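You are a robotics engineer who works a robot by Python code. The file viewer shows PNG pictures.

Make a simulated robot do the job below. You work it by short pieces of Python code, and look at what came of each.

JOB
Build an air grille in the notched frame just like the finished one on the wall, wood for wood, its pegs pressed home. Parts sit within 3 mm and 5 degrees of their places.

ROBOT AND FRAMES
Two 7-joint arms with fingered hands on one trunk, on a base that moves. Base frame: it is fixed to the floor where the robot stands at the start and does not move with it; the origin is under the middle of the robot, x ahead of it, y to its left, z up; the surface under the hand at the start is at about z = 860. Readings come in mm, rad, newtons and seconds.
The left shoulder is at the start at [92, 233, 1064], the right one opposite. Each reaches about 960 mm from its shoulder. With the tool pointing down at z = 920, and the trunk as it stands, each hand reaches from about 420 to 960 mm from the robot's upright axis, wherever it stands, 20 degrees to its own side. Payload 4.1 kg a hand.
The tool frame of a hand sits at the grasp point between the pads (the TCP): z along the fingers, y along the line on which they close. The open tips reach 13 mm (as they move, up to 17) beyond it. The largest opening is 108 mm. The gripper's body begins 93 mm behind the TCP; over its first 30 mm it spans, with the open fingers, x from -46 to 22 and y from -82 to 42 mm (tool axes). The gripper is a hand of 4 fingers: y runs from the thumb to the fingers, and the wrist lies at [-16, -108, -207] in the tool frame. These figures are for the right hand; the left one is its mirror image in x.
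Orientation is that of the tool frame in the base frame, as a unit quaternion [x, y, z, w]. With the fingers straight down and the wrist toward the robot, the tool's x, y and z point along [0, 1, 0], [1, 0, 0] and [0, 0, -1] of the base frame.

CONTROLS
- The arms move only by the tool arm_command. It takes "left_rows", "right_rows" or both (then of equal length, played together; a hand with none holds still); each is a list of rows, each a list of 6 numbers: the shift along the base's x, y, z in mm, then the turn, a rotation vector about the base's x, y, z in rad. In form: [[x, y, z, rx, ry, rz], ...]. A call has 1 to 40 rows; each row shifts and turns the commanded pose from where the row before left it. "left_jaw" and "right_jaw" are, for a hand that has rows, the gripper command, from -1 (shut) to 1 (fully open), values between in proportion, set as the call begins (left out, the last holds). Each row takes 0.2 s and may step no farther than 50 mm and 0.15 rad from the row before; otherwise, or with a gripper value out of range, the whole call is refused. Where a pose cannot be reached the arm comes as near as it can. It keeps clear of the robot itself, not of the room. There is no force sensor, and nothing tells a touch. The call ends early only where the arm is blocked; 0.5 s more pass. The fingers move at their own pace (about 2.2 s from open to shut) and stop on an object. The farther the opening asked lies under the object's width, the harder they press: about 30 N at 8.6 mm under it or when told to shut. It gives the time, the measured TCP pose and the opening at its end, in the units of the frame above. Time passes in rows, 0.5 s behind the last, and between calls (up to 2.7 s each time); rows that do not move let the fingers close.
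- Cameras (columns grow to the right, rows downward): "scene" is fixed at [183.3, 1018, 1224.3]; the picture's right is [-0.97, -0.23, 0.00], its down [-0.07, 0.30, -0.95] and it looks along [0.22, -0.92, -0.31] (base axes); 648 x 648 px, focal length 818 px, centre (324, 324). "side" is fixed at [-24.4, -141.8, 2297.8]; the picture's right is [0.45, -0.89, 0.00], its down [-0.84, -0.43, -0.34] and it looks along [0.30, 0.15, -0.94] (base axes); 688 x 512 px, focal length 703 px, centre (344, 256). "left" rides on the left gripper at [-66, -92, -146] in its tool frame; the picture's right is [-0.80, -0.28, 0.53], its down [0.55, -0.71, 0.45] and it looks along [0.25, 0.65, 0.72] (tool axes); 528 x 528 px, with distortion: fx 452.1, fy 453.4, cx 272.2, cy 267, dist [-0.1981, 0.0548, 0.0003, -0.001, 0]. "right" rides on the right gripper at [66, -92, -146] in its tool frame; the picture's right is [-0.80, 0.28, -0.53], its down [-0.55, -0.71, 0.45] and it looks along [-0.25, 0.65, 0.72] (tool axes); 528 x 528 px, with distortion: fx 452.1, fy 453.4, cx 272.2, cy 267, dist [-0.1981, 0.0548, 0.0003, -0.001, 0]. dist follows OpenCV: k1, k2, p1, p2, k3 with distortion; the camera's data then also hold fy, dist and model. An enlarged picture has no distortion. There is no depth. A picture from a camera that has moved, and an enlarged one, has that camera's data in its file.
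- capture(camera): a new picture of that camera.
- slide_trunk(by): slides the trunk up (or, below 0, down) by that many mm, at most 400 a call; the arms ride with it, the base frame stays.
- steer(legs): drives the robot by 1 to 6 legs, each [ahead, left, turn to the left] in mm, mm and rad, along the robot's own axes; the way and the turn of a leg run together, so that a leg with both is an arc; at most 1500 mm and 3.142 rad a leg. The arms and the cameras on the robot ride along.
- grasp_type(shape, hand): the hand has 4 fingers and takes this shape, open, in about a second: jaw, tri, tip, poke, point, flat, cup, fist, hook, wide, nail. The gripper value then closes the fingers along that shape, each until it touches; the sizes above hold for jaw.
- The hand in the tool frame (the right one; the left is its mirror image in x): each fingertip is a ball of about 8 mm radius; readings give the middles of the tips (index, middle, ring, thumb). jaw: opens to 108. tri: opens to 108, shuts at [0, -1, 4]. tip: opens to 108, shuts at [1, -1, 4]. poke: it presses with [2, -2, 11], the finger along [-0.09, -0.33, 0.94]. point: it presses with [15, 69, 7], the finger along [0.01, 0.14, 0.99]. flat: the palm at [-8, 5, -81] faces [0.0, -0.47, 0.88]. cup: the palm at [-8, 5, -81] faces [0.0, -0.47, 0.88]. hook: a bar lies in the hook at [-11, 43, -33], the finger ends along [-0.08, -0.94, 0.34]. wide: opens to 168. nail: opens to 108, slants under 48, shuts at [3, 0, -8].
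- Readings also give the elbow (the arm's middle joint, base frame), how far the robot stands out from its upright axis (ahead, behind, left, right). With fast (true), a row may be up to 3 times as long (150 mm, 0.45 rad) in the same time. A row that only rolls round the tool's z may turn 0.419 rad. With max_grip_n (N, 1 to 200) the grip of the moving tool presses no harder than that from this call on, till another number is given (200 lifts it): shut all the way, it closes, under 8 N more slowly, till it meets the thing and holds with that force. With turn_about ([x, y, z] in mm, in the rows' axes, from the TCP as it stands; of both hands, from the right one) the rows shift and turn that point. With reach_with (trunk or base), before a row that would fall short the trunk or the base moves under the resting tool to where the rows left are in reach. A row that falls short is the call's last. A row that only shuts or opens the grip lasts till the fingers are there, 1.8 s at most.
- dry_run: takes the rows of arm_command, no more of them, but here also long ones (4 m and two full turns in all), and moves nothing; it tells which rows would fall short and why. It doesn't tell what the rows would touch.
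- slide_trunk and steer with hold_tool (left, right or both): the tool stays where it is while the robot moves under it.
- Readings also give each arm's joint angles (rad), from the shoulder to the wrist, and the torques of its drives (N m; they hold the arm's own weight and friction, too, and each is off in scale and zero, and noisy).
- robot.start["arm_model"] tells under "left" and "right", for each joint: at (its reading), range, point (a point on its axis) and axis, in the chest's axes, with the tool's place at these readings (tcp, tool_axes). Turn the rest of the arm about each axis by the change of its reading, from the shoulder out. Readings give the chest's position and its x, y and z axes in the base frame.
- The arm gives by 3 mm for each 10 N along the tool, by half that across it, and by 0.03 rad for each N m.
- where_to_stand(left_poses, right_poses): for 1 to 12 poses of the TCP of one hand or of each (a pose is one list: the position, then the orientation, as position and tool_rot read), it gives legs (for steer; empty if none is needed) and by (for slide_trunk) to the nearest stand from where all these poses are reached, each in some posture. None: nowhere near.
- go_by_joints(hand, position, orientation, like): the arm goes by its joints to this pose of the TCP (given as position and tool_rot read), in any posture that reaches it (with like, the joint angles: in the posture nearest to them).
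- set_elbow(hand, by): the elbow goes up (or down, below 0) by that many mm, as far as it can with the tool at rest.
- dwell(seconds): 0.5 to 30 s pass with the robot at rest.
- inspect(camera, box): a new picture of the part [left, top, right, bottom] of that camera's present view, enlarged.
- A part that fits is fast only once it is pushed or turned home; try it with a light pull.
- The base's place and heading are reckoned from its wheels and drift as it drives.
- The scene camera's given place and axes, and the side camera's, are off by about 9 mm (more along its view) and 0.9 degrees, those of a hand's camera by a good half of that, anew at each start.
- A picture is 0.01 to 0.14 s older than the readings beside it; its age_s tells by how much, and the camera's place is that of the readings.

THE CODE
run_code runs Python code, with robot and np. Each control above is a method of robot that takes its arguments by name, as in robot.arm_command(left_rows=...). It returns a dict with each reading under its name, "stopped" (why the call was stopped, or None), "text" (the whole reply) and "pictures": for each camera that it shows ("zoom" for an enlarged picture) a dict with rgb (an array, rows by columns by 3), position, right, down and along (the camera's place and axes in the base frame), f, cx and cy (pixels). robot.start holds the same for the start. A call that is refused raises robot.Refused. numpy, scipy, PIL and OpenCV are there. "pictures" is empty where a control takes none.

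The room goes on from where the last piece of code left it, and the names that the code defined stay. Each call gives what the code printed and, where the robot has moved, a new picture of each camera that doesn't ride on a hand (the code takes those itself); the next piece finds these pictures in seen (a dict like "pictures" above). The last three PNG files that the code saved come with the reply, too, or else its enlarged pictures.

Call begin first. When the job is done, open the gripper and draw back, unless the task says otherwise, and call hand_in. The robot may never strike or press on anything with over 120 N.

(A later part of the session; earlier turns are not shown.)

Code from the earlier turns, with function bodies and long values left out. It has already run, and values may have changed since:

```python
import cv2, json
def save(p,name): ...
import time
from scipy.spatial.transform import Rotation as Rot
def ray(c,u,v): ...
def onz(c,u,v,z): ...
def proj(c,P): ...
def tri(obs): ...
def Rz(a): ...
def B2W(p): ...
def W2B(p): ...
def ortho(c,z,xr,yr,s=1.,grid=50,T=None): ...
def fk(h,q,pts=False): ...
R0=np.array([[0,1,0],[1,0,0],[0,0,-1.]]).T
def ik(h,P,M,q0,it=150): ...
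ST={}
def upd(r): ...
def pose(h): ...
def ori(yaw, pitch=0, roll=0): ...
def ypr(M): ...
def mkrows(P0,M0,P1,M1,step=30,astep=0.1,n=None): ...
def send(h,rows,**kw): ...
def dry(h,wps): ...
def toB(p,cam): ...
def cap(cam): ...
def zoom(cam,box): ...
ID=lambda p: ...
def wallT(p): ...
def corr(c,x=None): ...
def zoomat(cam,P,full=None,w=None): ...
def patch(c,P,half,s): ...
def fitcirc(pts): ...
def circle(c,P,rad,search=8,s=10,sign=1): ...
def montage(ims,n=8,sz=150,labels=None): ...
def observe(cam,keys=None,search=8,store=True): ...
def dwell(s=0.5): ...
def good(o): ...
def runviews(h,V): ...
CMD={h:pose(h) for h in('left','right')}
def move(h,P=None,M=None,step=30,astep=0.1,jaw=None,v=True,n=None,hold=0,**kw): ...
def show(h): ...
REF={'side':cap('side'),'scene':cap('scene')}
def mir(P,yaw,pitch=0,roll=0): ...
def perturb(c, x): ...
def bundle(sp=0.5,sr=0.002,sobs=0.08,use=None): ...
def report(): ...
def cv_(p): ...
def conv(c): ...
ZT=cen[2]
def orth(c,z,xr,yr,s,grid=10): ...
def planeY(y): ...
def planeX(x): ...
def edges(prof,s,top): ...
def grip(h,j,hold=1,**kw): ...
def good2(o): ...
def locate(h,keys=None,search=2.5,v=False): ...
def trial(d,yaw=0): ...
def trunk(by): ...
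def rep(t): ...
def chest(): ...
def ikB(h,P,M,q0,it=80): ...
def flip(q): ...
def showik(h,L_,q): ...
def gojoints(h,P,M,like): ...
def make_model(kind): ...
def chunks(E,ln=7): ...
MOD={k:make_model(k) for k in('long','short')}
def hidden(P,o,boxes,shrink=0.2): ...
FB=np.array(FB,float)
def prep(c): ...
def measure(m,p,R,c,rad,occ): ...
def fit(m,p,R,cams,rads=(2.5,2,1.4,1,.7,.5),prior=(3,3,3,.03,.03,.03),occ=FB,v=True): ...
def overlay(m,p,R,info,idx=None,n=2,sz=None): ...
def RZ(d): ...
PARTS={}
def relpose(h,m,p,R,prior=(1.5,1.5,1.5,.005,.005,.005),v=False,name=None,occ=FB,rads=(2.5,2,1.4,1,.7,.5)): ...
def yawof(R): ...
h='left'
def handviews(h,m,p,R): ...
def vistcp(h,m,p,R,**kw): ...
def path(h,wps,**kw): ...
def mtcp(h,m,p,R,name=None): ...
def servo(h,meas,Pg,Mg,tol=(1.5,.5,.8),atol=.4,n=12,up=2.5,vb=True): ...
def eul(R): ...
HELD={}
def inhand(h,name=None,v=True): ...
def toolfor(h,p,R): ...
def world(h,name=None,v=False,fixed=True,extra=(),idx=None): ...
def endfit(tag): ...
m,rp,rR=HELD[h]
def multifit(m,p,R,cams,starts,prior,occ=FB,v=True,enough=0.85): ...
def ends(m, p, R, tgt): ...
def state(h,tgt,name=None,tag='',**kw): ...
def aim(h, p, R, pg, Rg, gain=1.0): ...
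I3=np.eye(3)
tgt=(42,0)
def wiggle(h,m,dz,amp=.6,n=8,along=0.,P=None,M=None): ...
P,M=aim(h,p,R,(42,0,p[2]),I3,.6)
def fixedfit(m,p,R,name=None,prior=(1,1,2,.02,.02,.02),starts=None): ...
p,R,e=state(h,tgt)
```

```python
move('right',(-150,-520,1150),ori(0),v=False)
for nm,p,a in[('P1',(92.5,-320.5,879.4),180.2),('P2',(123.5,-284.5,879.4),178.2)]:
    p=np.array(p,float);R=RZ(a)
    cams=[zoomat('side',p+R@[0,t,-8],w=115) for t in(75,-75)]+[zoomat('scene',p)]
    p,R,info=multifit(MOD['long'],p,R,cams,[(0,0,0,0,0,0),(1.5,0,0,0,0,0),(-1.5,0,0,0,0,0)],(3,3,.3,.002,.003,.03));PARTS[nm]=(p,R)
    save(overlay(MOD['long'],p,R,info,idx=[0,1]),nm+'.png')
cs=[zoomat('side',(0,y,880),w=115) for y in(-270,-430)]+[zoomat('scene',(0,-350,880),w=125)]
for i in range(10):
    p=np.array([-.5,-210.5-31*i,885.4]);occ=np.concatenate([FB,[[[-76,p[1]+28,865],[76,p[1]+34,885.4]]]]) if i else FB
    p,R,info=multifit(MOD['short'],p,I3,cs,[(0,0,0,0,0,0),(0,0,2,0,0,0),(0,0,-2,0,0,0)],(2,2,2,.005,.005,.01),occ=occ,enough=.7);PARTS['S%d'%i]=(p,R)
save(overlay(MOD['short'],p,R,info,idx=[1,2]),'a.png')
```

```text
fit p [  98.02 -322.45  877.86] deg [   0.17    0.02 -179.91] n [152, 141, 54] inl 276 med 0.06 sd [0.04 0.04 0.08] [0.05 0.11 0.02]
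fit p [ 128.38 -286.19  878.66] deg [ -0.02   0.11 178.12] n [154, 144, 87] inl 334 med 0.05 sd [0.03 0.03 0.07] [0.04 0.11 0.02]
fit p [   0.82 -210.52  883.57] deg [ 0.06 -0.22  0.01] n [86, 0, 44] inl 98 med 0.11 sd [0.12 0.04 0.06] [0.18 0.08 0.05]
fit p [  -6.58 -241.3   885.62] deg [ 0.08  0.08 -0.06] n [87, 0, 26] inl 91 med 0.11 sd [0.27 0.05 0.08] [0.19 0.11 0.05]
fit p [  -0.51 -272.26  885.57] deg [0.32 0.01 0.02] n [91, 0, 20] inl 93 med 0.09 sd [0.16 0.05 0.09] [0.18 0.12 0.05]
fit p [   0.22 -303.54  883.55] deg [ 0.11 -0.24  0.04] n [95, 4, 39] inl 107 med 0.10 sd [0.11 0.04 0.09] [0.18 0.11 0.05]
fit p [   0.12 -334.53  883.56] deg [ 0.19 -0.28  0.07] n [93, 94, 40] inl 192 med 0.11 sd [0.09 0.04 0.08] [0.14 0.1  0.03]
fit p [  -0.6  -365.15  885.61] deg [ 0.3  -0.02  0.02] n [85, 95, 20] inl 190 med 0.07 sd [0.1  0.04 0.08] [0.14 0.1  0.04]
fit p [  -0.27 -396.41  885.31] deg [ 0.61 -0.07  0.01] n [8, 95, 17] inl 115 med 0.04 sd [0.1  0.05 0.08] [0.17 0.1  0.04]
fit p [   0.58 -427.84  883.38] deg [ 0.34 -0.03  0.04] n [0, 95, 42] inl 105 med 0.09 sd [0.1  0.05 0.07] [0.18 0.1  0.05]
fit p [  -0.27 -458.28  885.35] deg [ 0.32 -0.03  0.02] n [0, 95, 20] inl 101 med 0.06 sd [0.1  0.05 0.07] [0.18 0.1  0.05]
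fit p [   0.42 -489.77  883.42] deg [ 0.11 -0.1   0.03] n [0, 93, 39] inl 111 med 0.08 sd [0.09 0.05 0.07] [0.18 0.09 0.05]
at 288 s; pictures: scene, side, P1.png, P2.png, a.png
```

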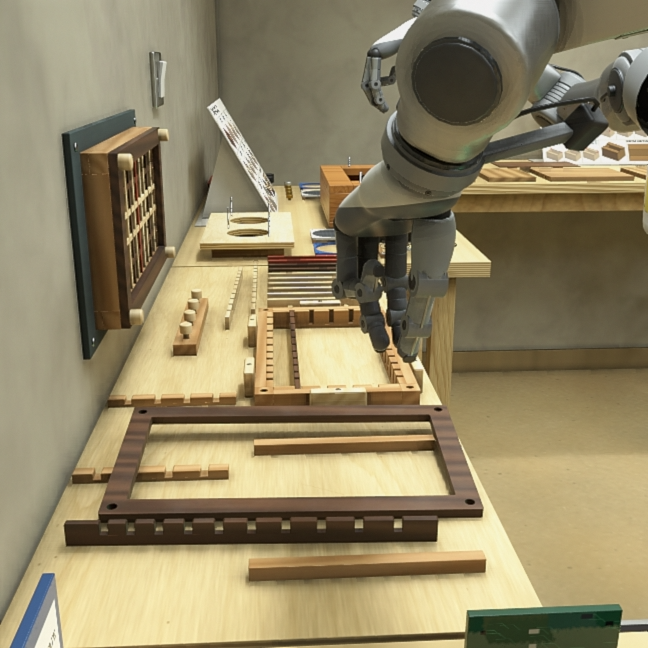

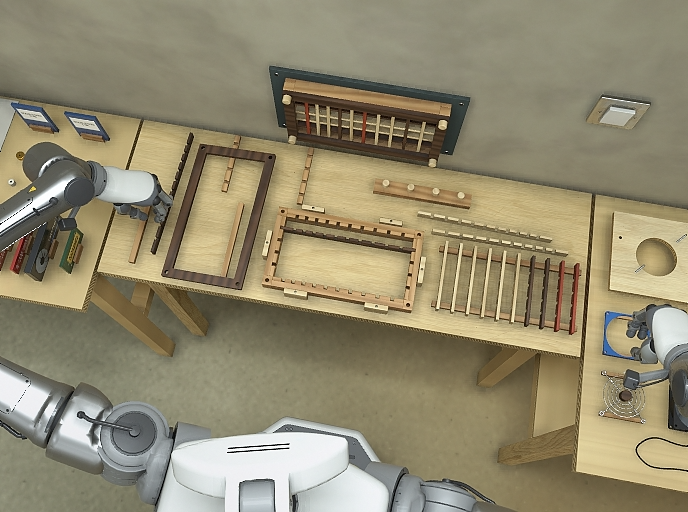

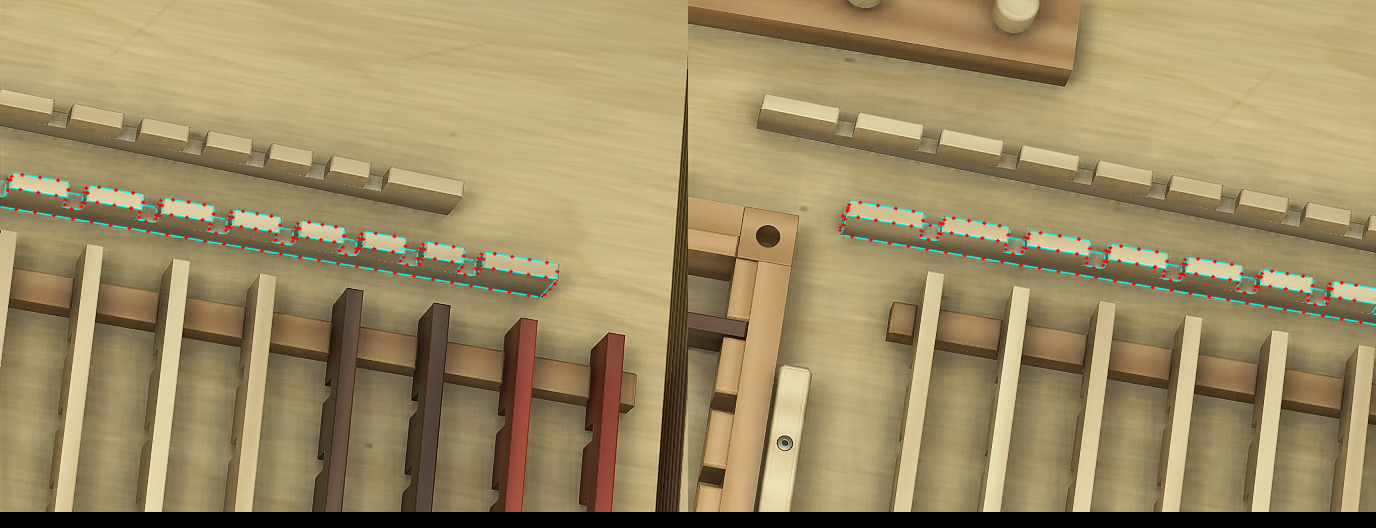

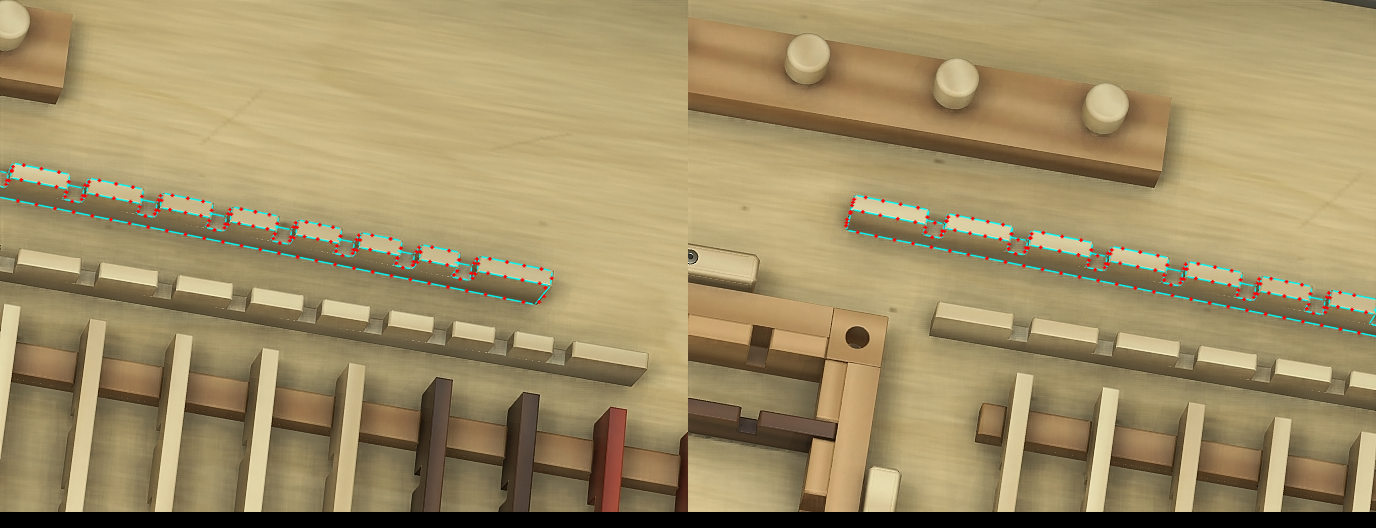

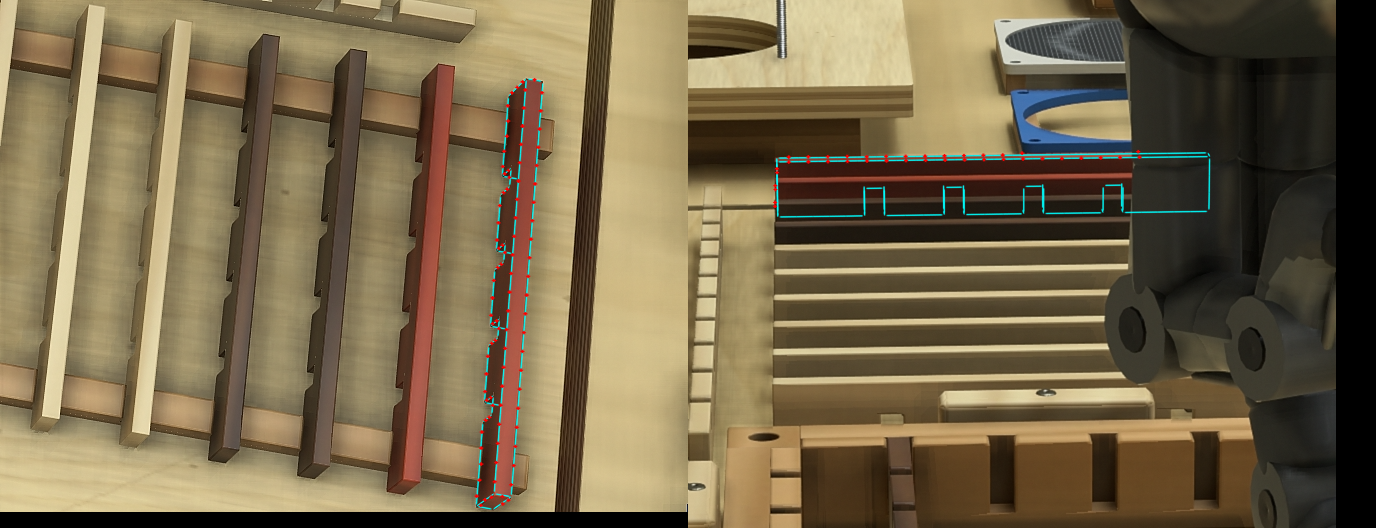

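```python
for i in range(10): PARTS['S%d'%i]=(np.array([.3,-210.5-31.02*i,883.5]),I3)
PARTS['P1']=(np.array([97.5,-322.3,879.4]),RZ(180.09));PARTS['P2']=(np.array([128.15,-286.15,879.4]),RZ(178.12))
move('left',(-80,420,1100),ori(-70),v=False)
h='right';move(h,(-80,-400,1150),ori(0),v=False)
q=showik(h,[((-80,-380,1130),ori(70))],flip(ST['right_joint angles']))
gojoints(h,(-80,-380,1130),ori(70),q)
m=MOD['long'];p,R=PARTS['P2'];Pg=p+R@[0,-13,-1.5];Mg=ori(yawof(R)%360-180)
wp=[((60,-300,1010),ori(30)),(Pg+[0,0,80],Mg),(Pg+[0,0,20],Mg)]
print(dry(h,wp+[(Pg,Mg)]))
print(grip(h,-0.6,hold=3),grip(h,-0.78,hold=5))
for P,M in wp: move(h,P,M,step=20,hold=1)
T,M,info=vistcp(h,m,p,R,name='a.png');print(T-CMD[h][0],ypr(M),info['n'],info['inl'],ST[h+'_fingertips'])
```

```text
right (-80, -380, 1130) [70.  0.  0.] mg 0.46  [ 0.48  1.58  0.01  2.05  2.17 -1.4  -0.52] elb [-403. -606. 1223.] wr [-102. -487. 1337.]
right P [ -80.6 -379.4 1130.2] err [-0.6  0.6  0.2] ypr [69.7   0.12 -0.11] gap 13.2 q [ 0.45  1.58  0.05  2.06  2.17 -1.4  -0.52] elb [-405. -605. 1222.]
every row is in reach
right fingertips at the last pose, as now bent (base frame): [[624.0, -136.0, 874.0], [630.0, -153.0, 874.0], [612.0, -176.0, 938.0], [597.0, -153.0, 875.0]]
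21.0 11.8
right P [  58.6 -299.1 1009.1] err [-1.4  0.9 -0.9] ypr [29.95  0.06  0.15] gap 11.8 q [ 0.7   1.22 -0.51  2.12  1.23 -1.23  0.41] elb [-297. -561. 1123.]
right P [ 130.2 -272.1  956.1] err [ 1.7  1.  -1.8] ypr [-1.86  0.25  0.05] gap 11.8 q [ 0.79  0.95 -0.69  1.96  0.73 -1.44  0.97] elb [-233. -498. 1063.]
right P [ 126.3 -273.6  896.2] err [-2.2 -0.4 -1.7] ypr [-1.86  0.11  0.23] gap 11.8 q [ 0.7   0.91 -0.73  1.92  0.63 -1.35  0.97] elb [-245. -496. 1032.]
[-2.56 -0.15 -2.14] [-1.95  0.17  0.25] [24, 4] 25 [[9.9, 14.1, 5.1], [-9.7, 12.9, 4.1], [-26.8, -6.9, -59.6], [-0.6, -13.5, 2.9]]
at 305 s; pictures: scene, side, a.png
```

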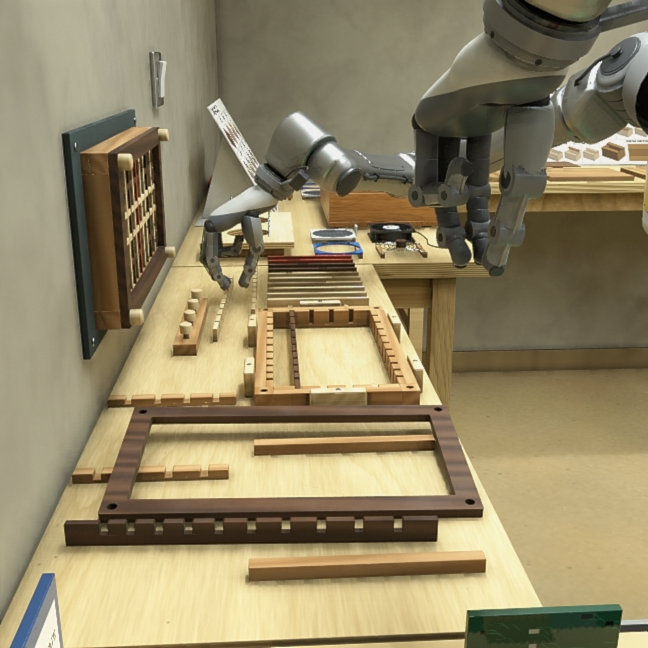

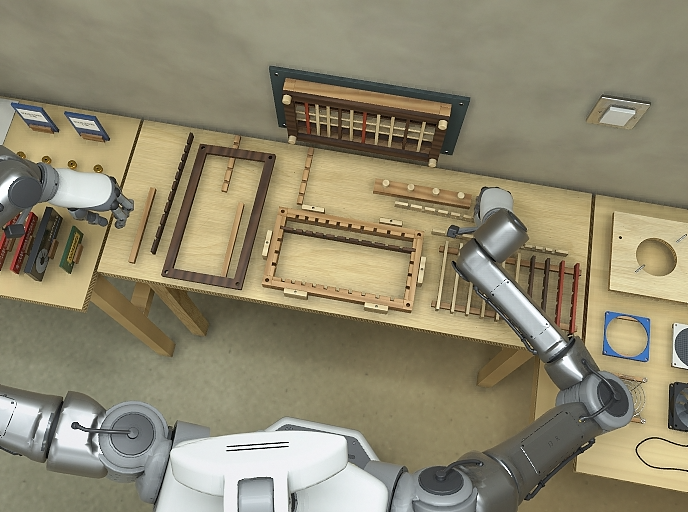

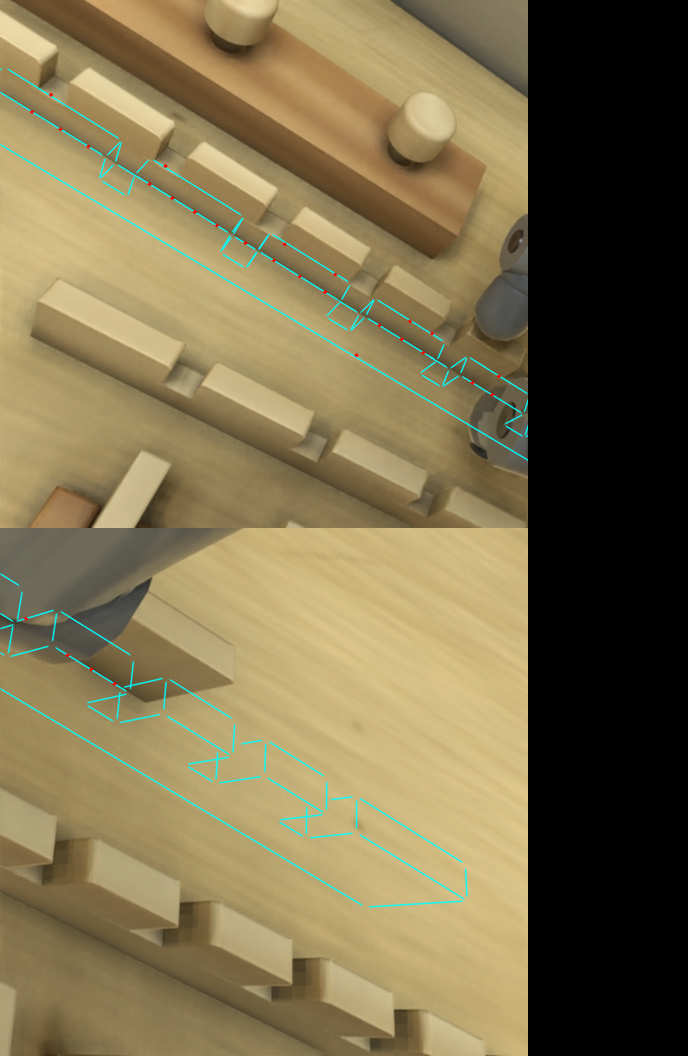

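```python
path(h,[(CMD[h][0]+[0,0,15],None,4),(CMD[h][0]+[0,0,120],None,5)])
move(h,(-60,-480,1100),ori(50))
z=zoomat('side',[90,-260,ZT],w=260)
save(orth(z,879.4,(-100,260),(-520,-20),2.5,20),'a.png')
now=cap('side');d=np.abs(cv2.GaussianBlur(now['rgb'].astype(float)-REF['side']['rgb'],(0,0),1)).max(2)
save(np.clip(d*5,0,255).astype(np.uint8),'b.png')
```

```text
right P [ -60.9 -479.4 1099.5] err [-0.9  0.6 -0.5] ypr [49.96 -0.02  0.11] gap 11.8 q [ 0.11  1.57  0.28  1.93  2.   -1.35 -0.45] elb [-445. -608. 1203.]
at 310 s; pictures: scene, side, a.png, b.png
```

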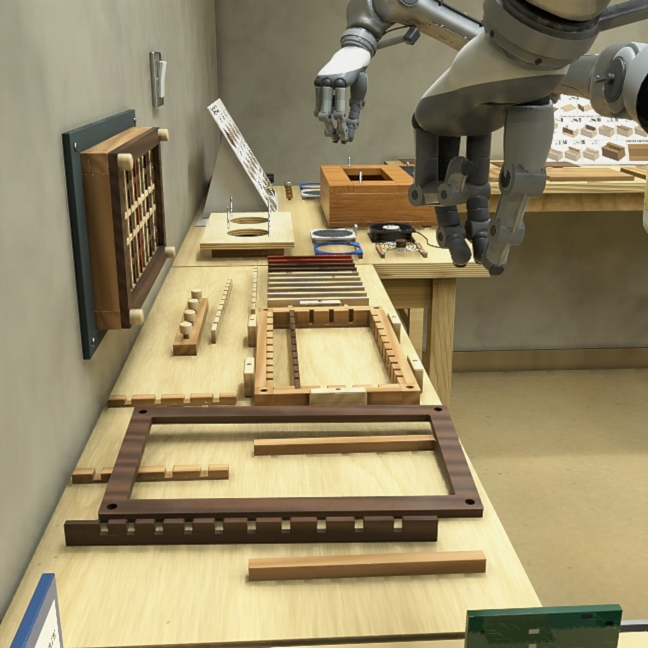

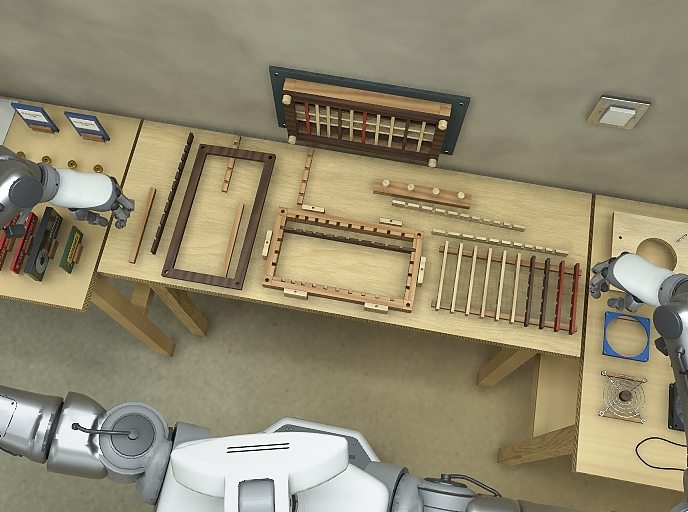

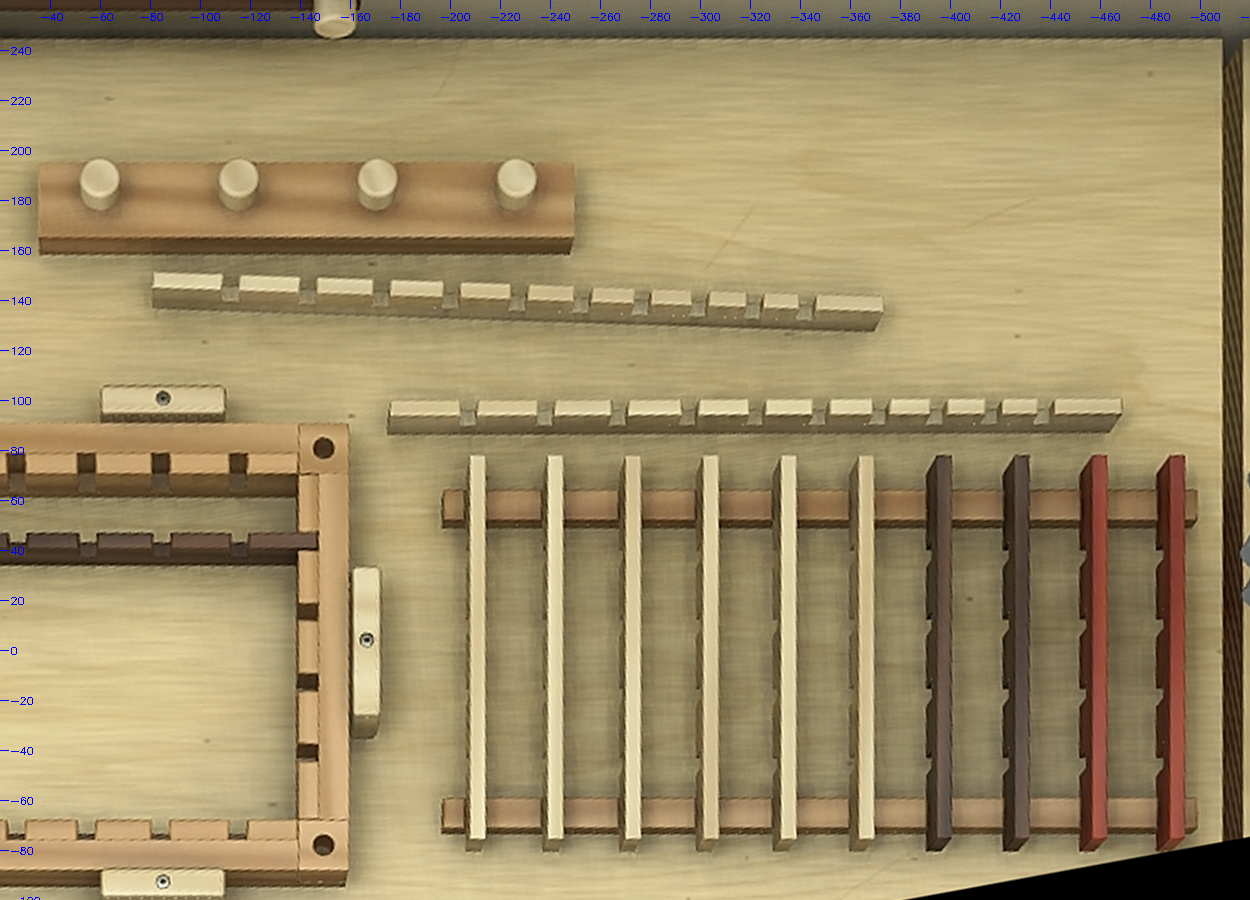

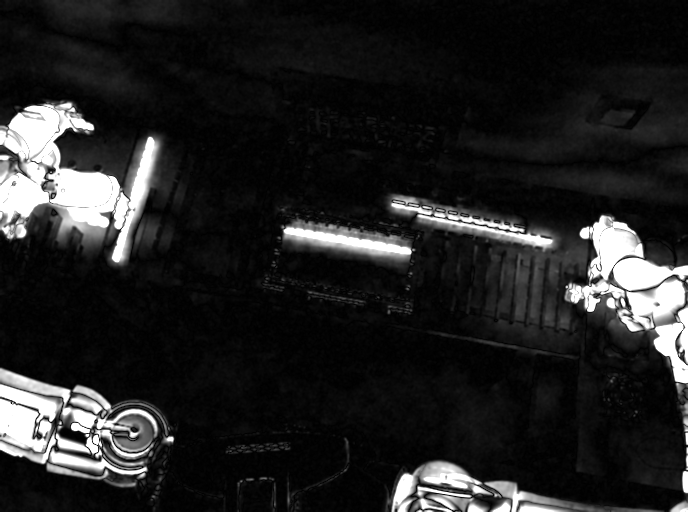

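```python
def refit_long(nm,p,R):
    p=np.array(p,float)
    cams=[zoomat('side',p+R@[0,t,-8],w=115) for t in(75,-75)]
    p,R,info=multifit(MOD['long'],p,R,cams,[(0,0,0,0,0,0),(1.5,0,0,0,0,0),(-1.5,0,0,0,0,0)],(3,3,.02,.0005,.003,.03))
    assert info['inl']>0.6*np.sum(info['n']) and info['inl']>120
    PARTS[nm]=(p,R);return p,R
p,R=refit_long('P2',(143.5,-227,879.4),RZ(178.1))
Pg=p+R@[0,50,-1.5];Mg=ori(yawof(R)%360-180)
move(h,(60,-300,1010),ori(30),v=False);move(h,Pg+[0,0,80],Mg,step=20)
upd(robot.set_elbow(hand=h,by=90));show(h)
move(h,Pg+[0,0,22],Mg,step=10,hold=1)
T,M,info=vistcp(h,m,p,R,name='a.png');print(T-CMD[h][0],ypr(M),info['n'],info['inl'],ST[h+'_fingertips'])
```

```text
fit p [ 143.42 -226.98  879.4 ] deg [ -0.01  -0.04 178.11] n [156, 154] inl 256 med 0.08 sd [0.03 0.03 0.02] [0.03 0.12 0.02]
right P [ 139.3 -278.3  957.3] err [-2.4 -1.3 -0.6] ypr [-1.86 -0.23  0.11] gap 11.8 q [ 0.79  0.93 -0.67  1.92  0.73 -1.45  0.93] elb [-231. -490. 1059.]
right P [ 138.7 -278.8  956.9] err [-3.1 -1.8 -1. ] ypr [-1.7  -0.23  0.11] gap 11.8 q [ 0.98  1.11 -1.    1.95  0.82 -1.24  1.12] elb [-226. -521. 1141.]
right P [ 141.  -278.1  898.7] err [-0.7 -1.2 -1.2] ypr [-1.7  -0.16  0.02] gap 11.8 q [ 0.9   1.06 -1.05  1.89  0.72 -1.16  1.14] elb [-233. -513. 1110.]
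[-1.08 -2.38 -1.96] [-1.64  0.05 -0.08] [96, 19] 99 [[9.9, 14.1, 5.1], [-9.7, 12.9, 4.1], [-26.8, -6.9, -59.6], [-0.6, -13.5, 2.9]]
at 318 s; pictures: scene, side, a.png
```

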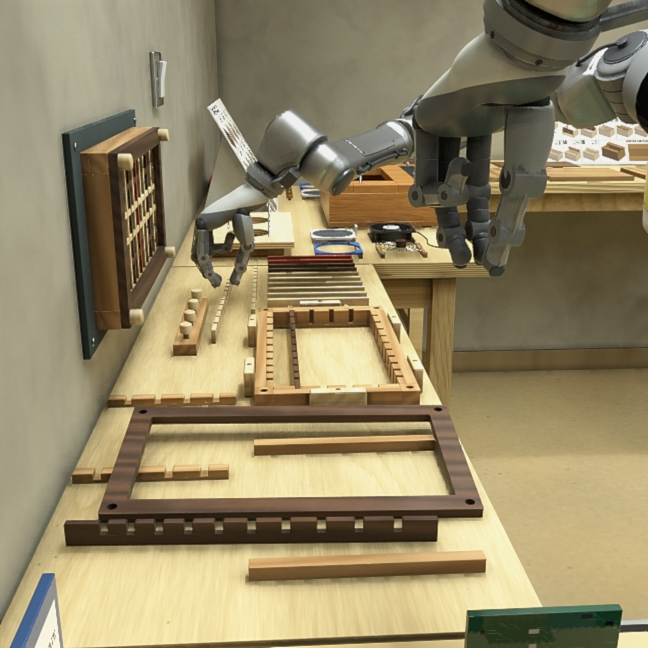

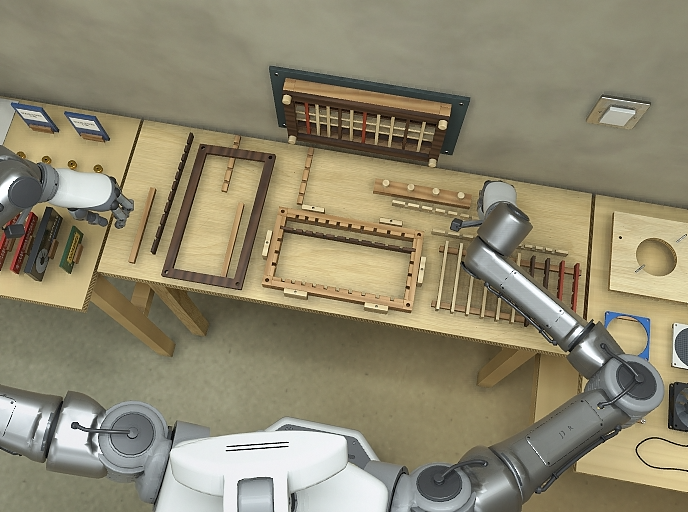

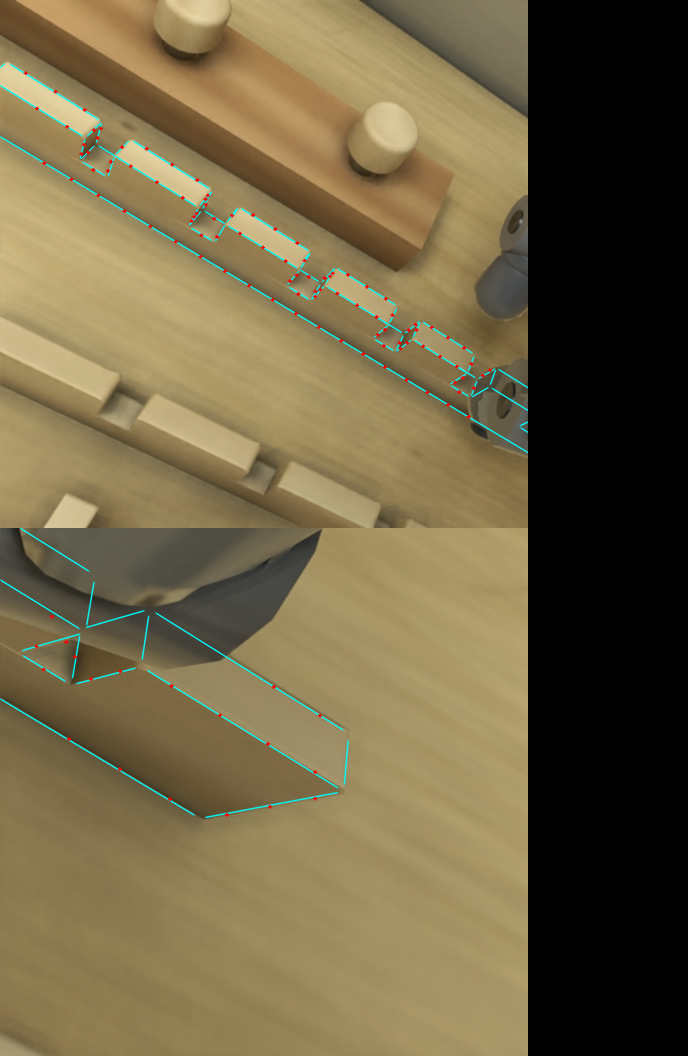

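```python
def mtcp(h,m,p,R,name=None):
    def f():
        T,M,info=vistcp(h,m,p,R,name=name)
        if info['inl']<(45 if m is MOD['long'] else 25): raise RuntimeError('poor fit %s'%info['n'])
        return T,M
    return f
def descend_grip(h,m,p,R,Pg,Mg,force=18,tol=(1.5,.7,1.1),yoff=.3):
    f=mtcp(h,m,p,R,'a.png');T,M=f();b=.7*(CMD[h][0]-T)
    path(h,[(Pg+b+[0,0,14],Mg,4)]);T,M=f();b=(b+CMD[h][0]-T)/2
    path(h,[(Pg+b+[0,0,4],Mg,5),(Pg+b,Mg,4)])
    ok=servo(h,f,Pg+Mg@[0,yoff,0],Mg,tol=tol,atol=.7)
    if not ok: raise RuntimeError('not centred')
    T,M=f();HELD[h]=(m,M.T@(p-T),M.T@R)
    grip(h,-1,hold=1,max_grip_n=6);grip(h,-1,hold=2,max_grip_n=6);grip(h,-1,hold=3,max_grip_n=force)
    inhand(h)
    P,M=CMD[h];path(h,[(P+[0,0,10],M,5),(P+[0,0,30],M,4)]);inhand(h,'a.png')
print(grip(h,-0.7,hold=5))
descend_grip(h,m,p,R,Pg,Mg);print(ST[h+'_fingertips'])
```

```text
16.2
  servo err [ 0.67 -0.04  0.31] deg [-0.07  0.15  0.14]
  in hand [50.11 -3.69 -4.67] [  -2.6    -8.66 -177.98] [58] 48 med 0.05 gap 0.1
  in hand [50.7  -8.58 -4.26] [  -3.08   -0.78 -178.32] [40, 8] 32 med 0.17 gap 0.1
[[7.6, 1.7, 3.8], [-9.0, 2.8, 2.5], [-27.2, -4.4, -70.8], [1.7, -6.2, 1.2]]
at 329 s; pictures: scene, side, a.png
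```

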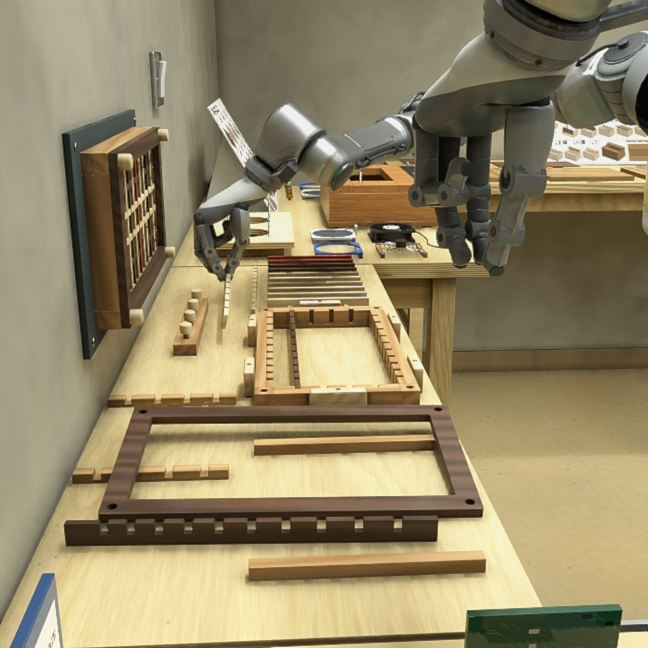

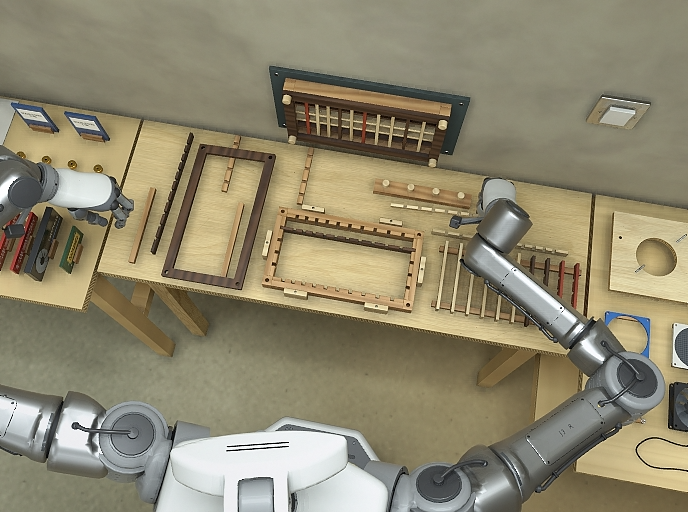

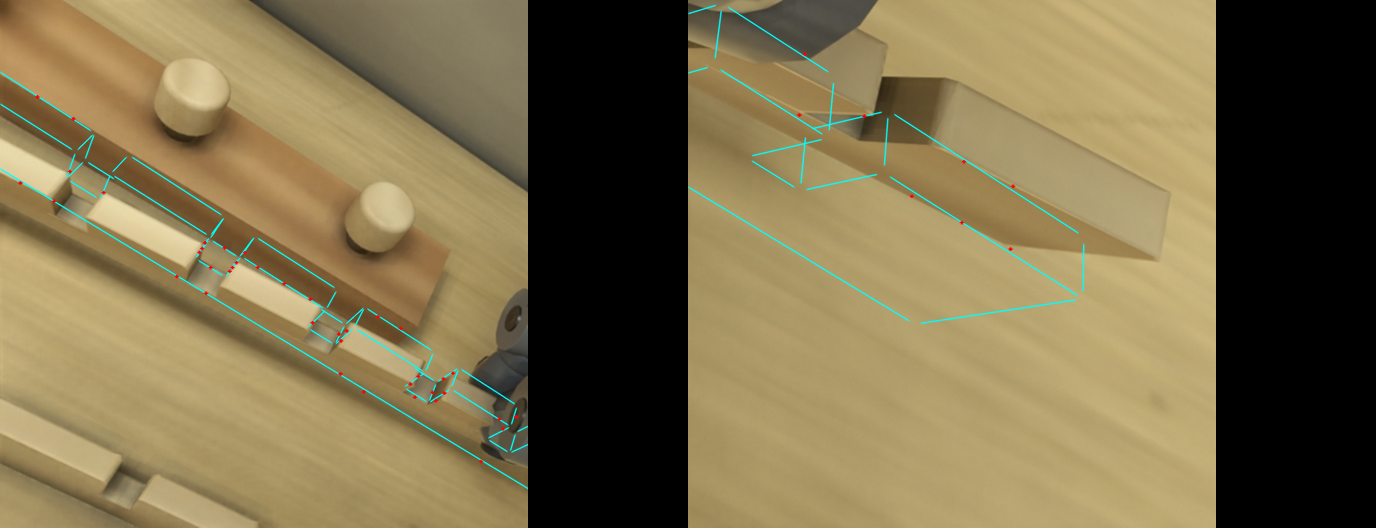

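```python
T,M=pose(h);p0=T+M@[50,-2,-2];R0s=M@R0.T@RZ(180)
cams=[zoom(h,[0,150,300,450]),zoom(h,[330,330,528,528]),zoomat('scene',T+[0,60,-15]),zoomat('side',T+[0,100,-10])]
best=None
t0=time.time()
for ro in(-10,-20,-30):
  for ya in(1,3,5,7):
    for pi_ in(-2,1,4):
        R1=R0s@Rot.from_euler('xyz',[pi_,ro,ya],degrees=True).as_matrix();g=T+M@[0,-2,2];p1=g-R1@[0,50,-5]
        o=fit(m,p1,R1,cams[:2],prior=(3,3,3,.15,.15,.15),v=False,rads=(4,3,2,1.4,.8))
        if best is None or o[2]['inl']>best[2]['inl']: best=o
p,R,info=multifit(m,best[0],best[1],cams,[(0,)*6],(2,2,2,.05,.05,.05));print(time.time()-t0)
HELD[h]=(m,M.T@(p-T),M.T@R);print(HELD[h][1],eul(R0@HELD[h][2]))
save(overlay(m,p,R,info),'a.png')
```

```text
fit p [ 136.83 -223.99  910.08] deg [   3.7    -2.72 -178.72] n [54, 16, 84, 91] inl 142 med 0.18 sd [0.06 0.04 0.12] [0.06 0.21 0.03]
22.220184326171875
[51.4  -7.92 -2.53] [   3.63   -2.62 -176.86]
at 329 s; pictures: a.png
```

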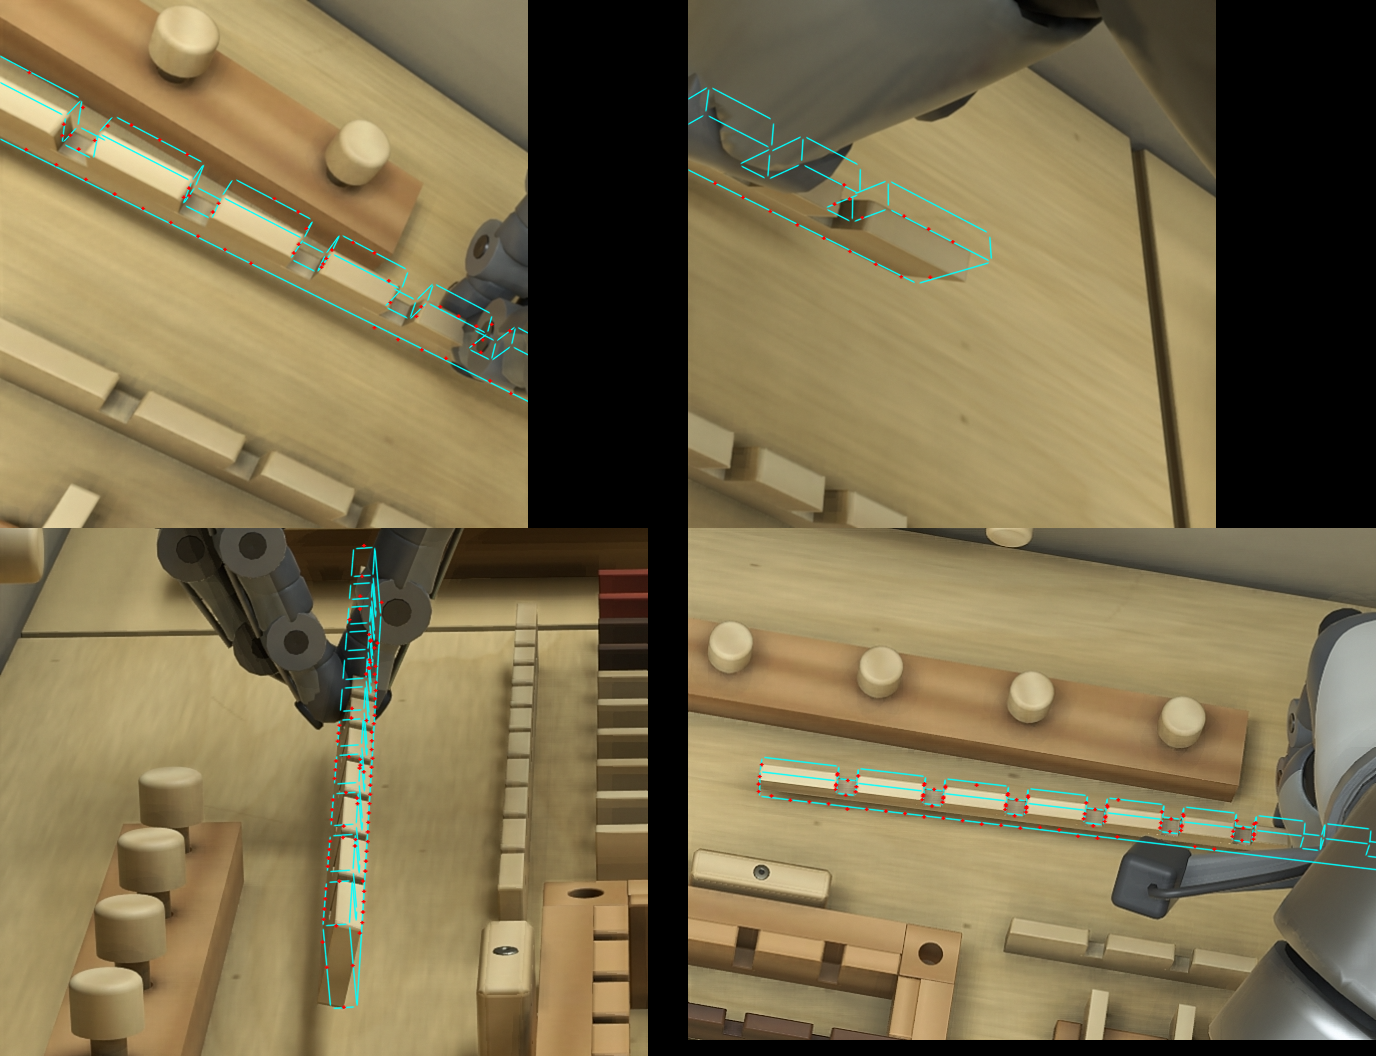

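```python
best=None
for ro in(8,13):
  for dx in(1.5,3):
    R1=R@Rot.from_euler('xyz',[0,ro+2.7,0],degrees=True).as_matrix();p1=p+R@[dx+1,0,0]
    o=fit(m,p1,R1,cams,prior=(3,3,3,.15,.15,.15),v=False,rads=(3,2,1.4,.8))
    if best is None or o[2]['inl']>best[2]['inl']: best=o
p,R,info=multifit(m,best[0],best[1],cams,[(0,)*6],(2,2,2,.05,.05,.05))
HELD[h]=(m,M.T@(p-T),M.T@R);print(HELD[h][1],eul(R0@HELD[h][2]))
save(overlay(m,p,R,info),'a.png')
```

```text
fit p [ 134.56 -224.23  906.33] deg [   2.52    6.7  -178.1 ] n [72, 19, 120, 103] inl 241 med 0.13 sd [0.04 0.04 0.08] [0.06 0.16 0.02]
[ 51.09 -10.17   1.22] [   2.45    6.8  -176.25]
at 329 s; pictures: a.png
```

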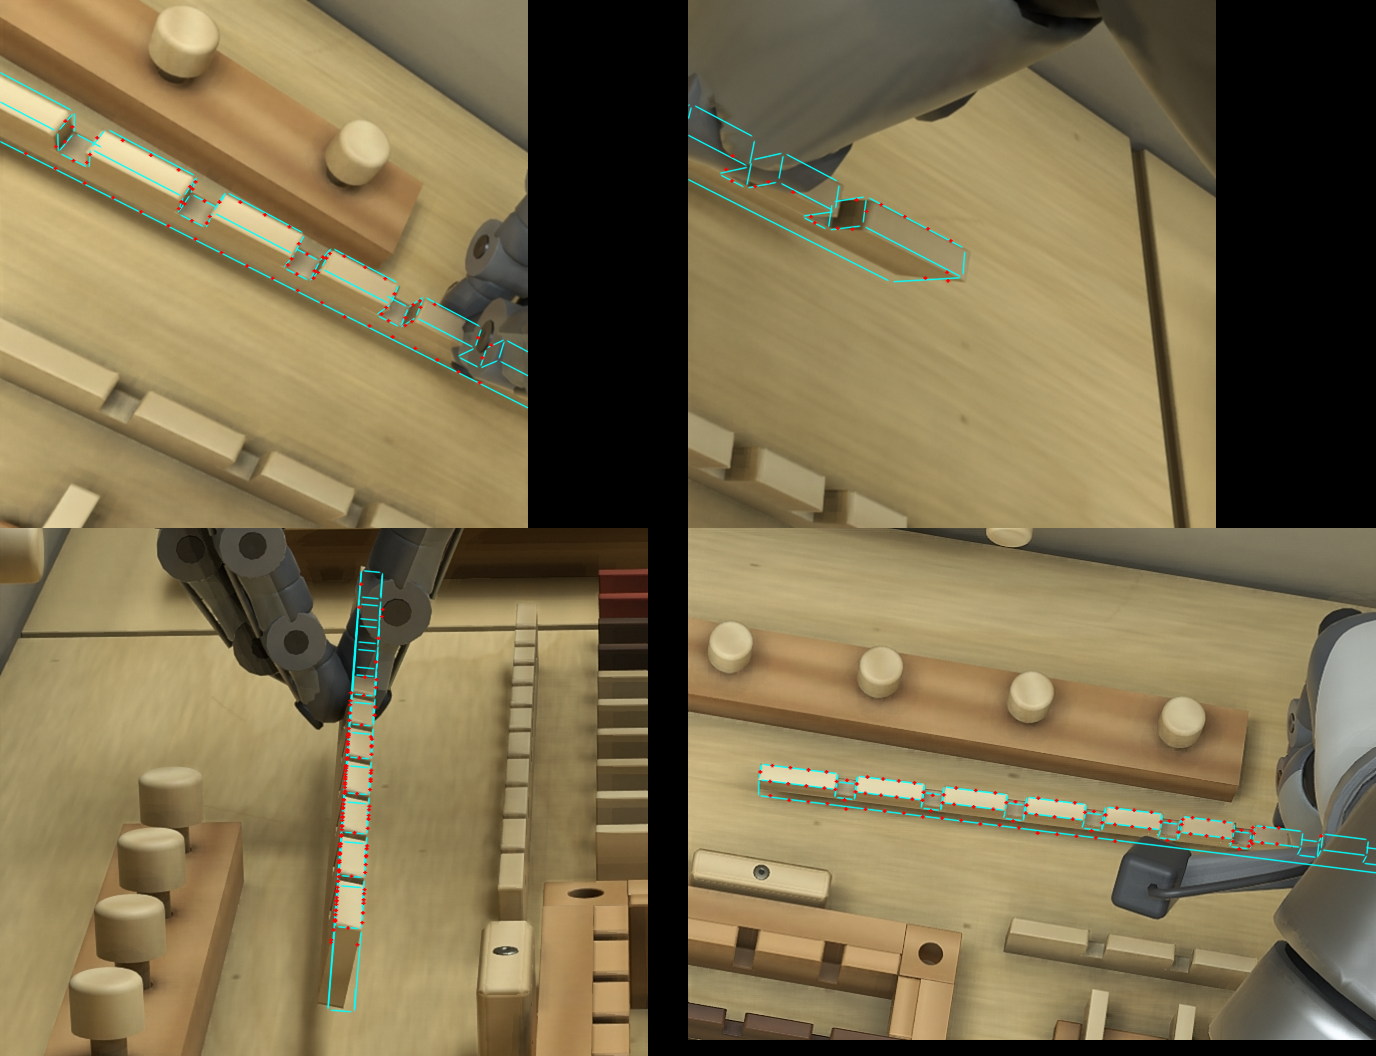

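```python
p,R,info=multifit(m,p,R,cams,[(0,0,0,0,4,0),(0,0,1.5,0,5,0),(0,0,1.5,-1,5,0),(0,0,1.5,1,5,0),(0,0,0,0,7,0)],(2,2,2,.05,.1,.05))
HELD[h]=(m,M.T@(p-T),M.T@R);print(HELD[h][1],eul(R0@HELD[h][2]))
save(overlay(m,p,R,info),'a.png')
wp=[toolfor(h,(110,-224,945),RZ(180)),toolfor(h,(20,-150,945),RZ(200)),toolfor(h,(0,-40,940),RZ(270)),toolfor(h,(0,-40,918),RZ(270))]
print(dry(h,wp),[ (P.round(),ypr(M).round(1)) for P,M in wp])
```

```text
fit p [ 134.56 -224.23  906.33] deg [   2.52    6.7  -178.1 ] n [72, 19, 120, 103] inl 241 med 0.13 sd [0.04 0.04 0.08] [0.06 0.16 0.02]
[ 51.09 -10.17   1.23] [   2.45    6.8  -176.25]
every row is in reach
right fingertips at the last pose, as now bent (base frame): [[458.0, 58.0, 913.0], [475.0, 63.0, 913.0], [495.0, 69.0, 987.0], [466.0, 52.0, 916.0]] [(array([ 117., -276.,  943.]), array([-3.7,  2. ,  6.9])), (array([  44., -196.,  943.]), array([16.3,  2. ,  6.9])), (array([ 52., -33., 938.]), array([86.3,  2. ,  6.9])), (array([ 52., -33., 916.]), array([86.3,  2. ,  6.9]))]
at 329 s; pictures: scene, side, a.png
```

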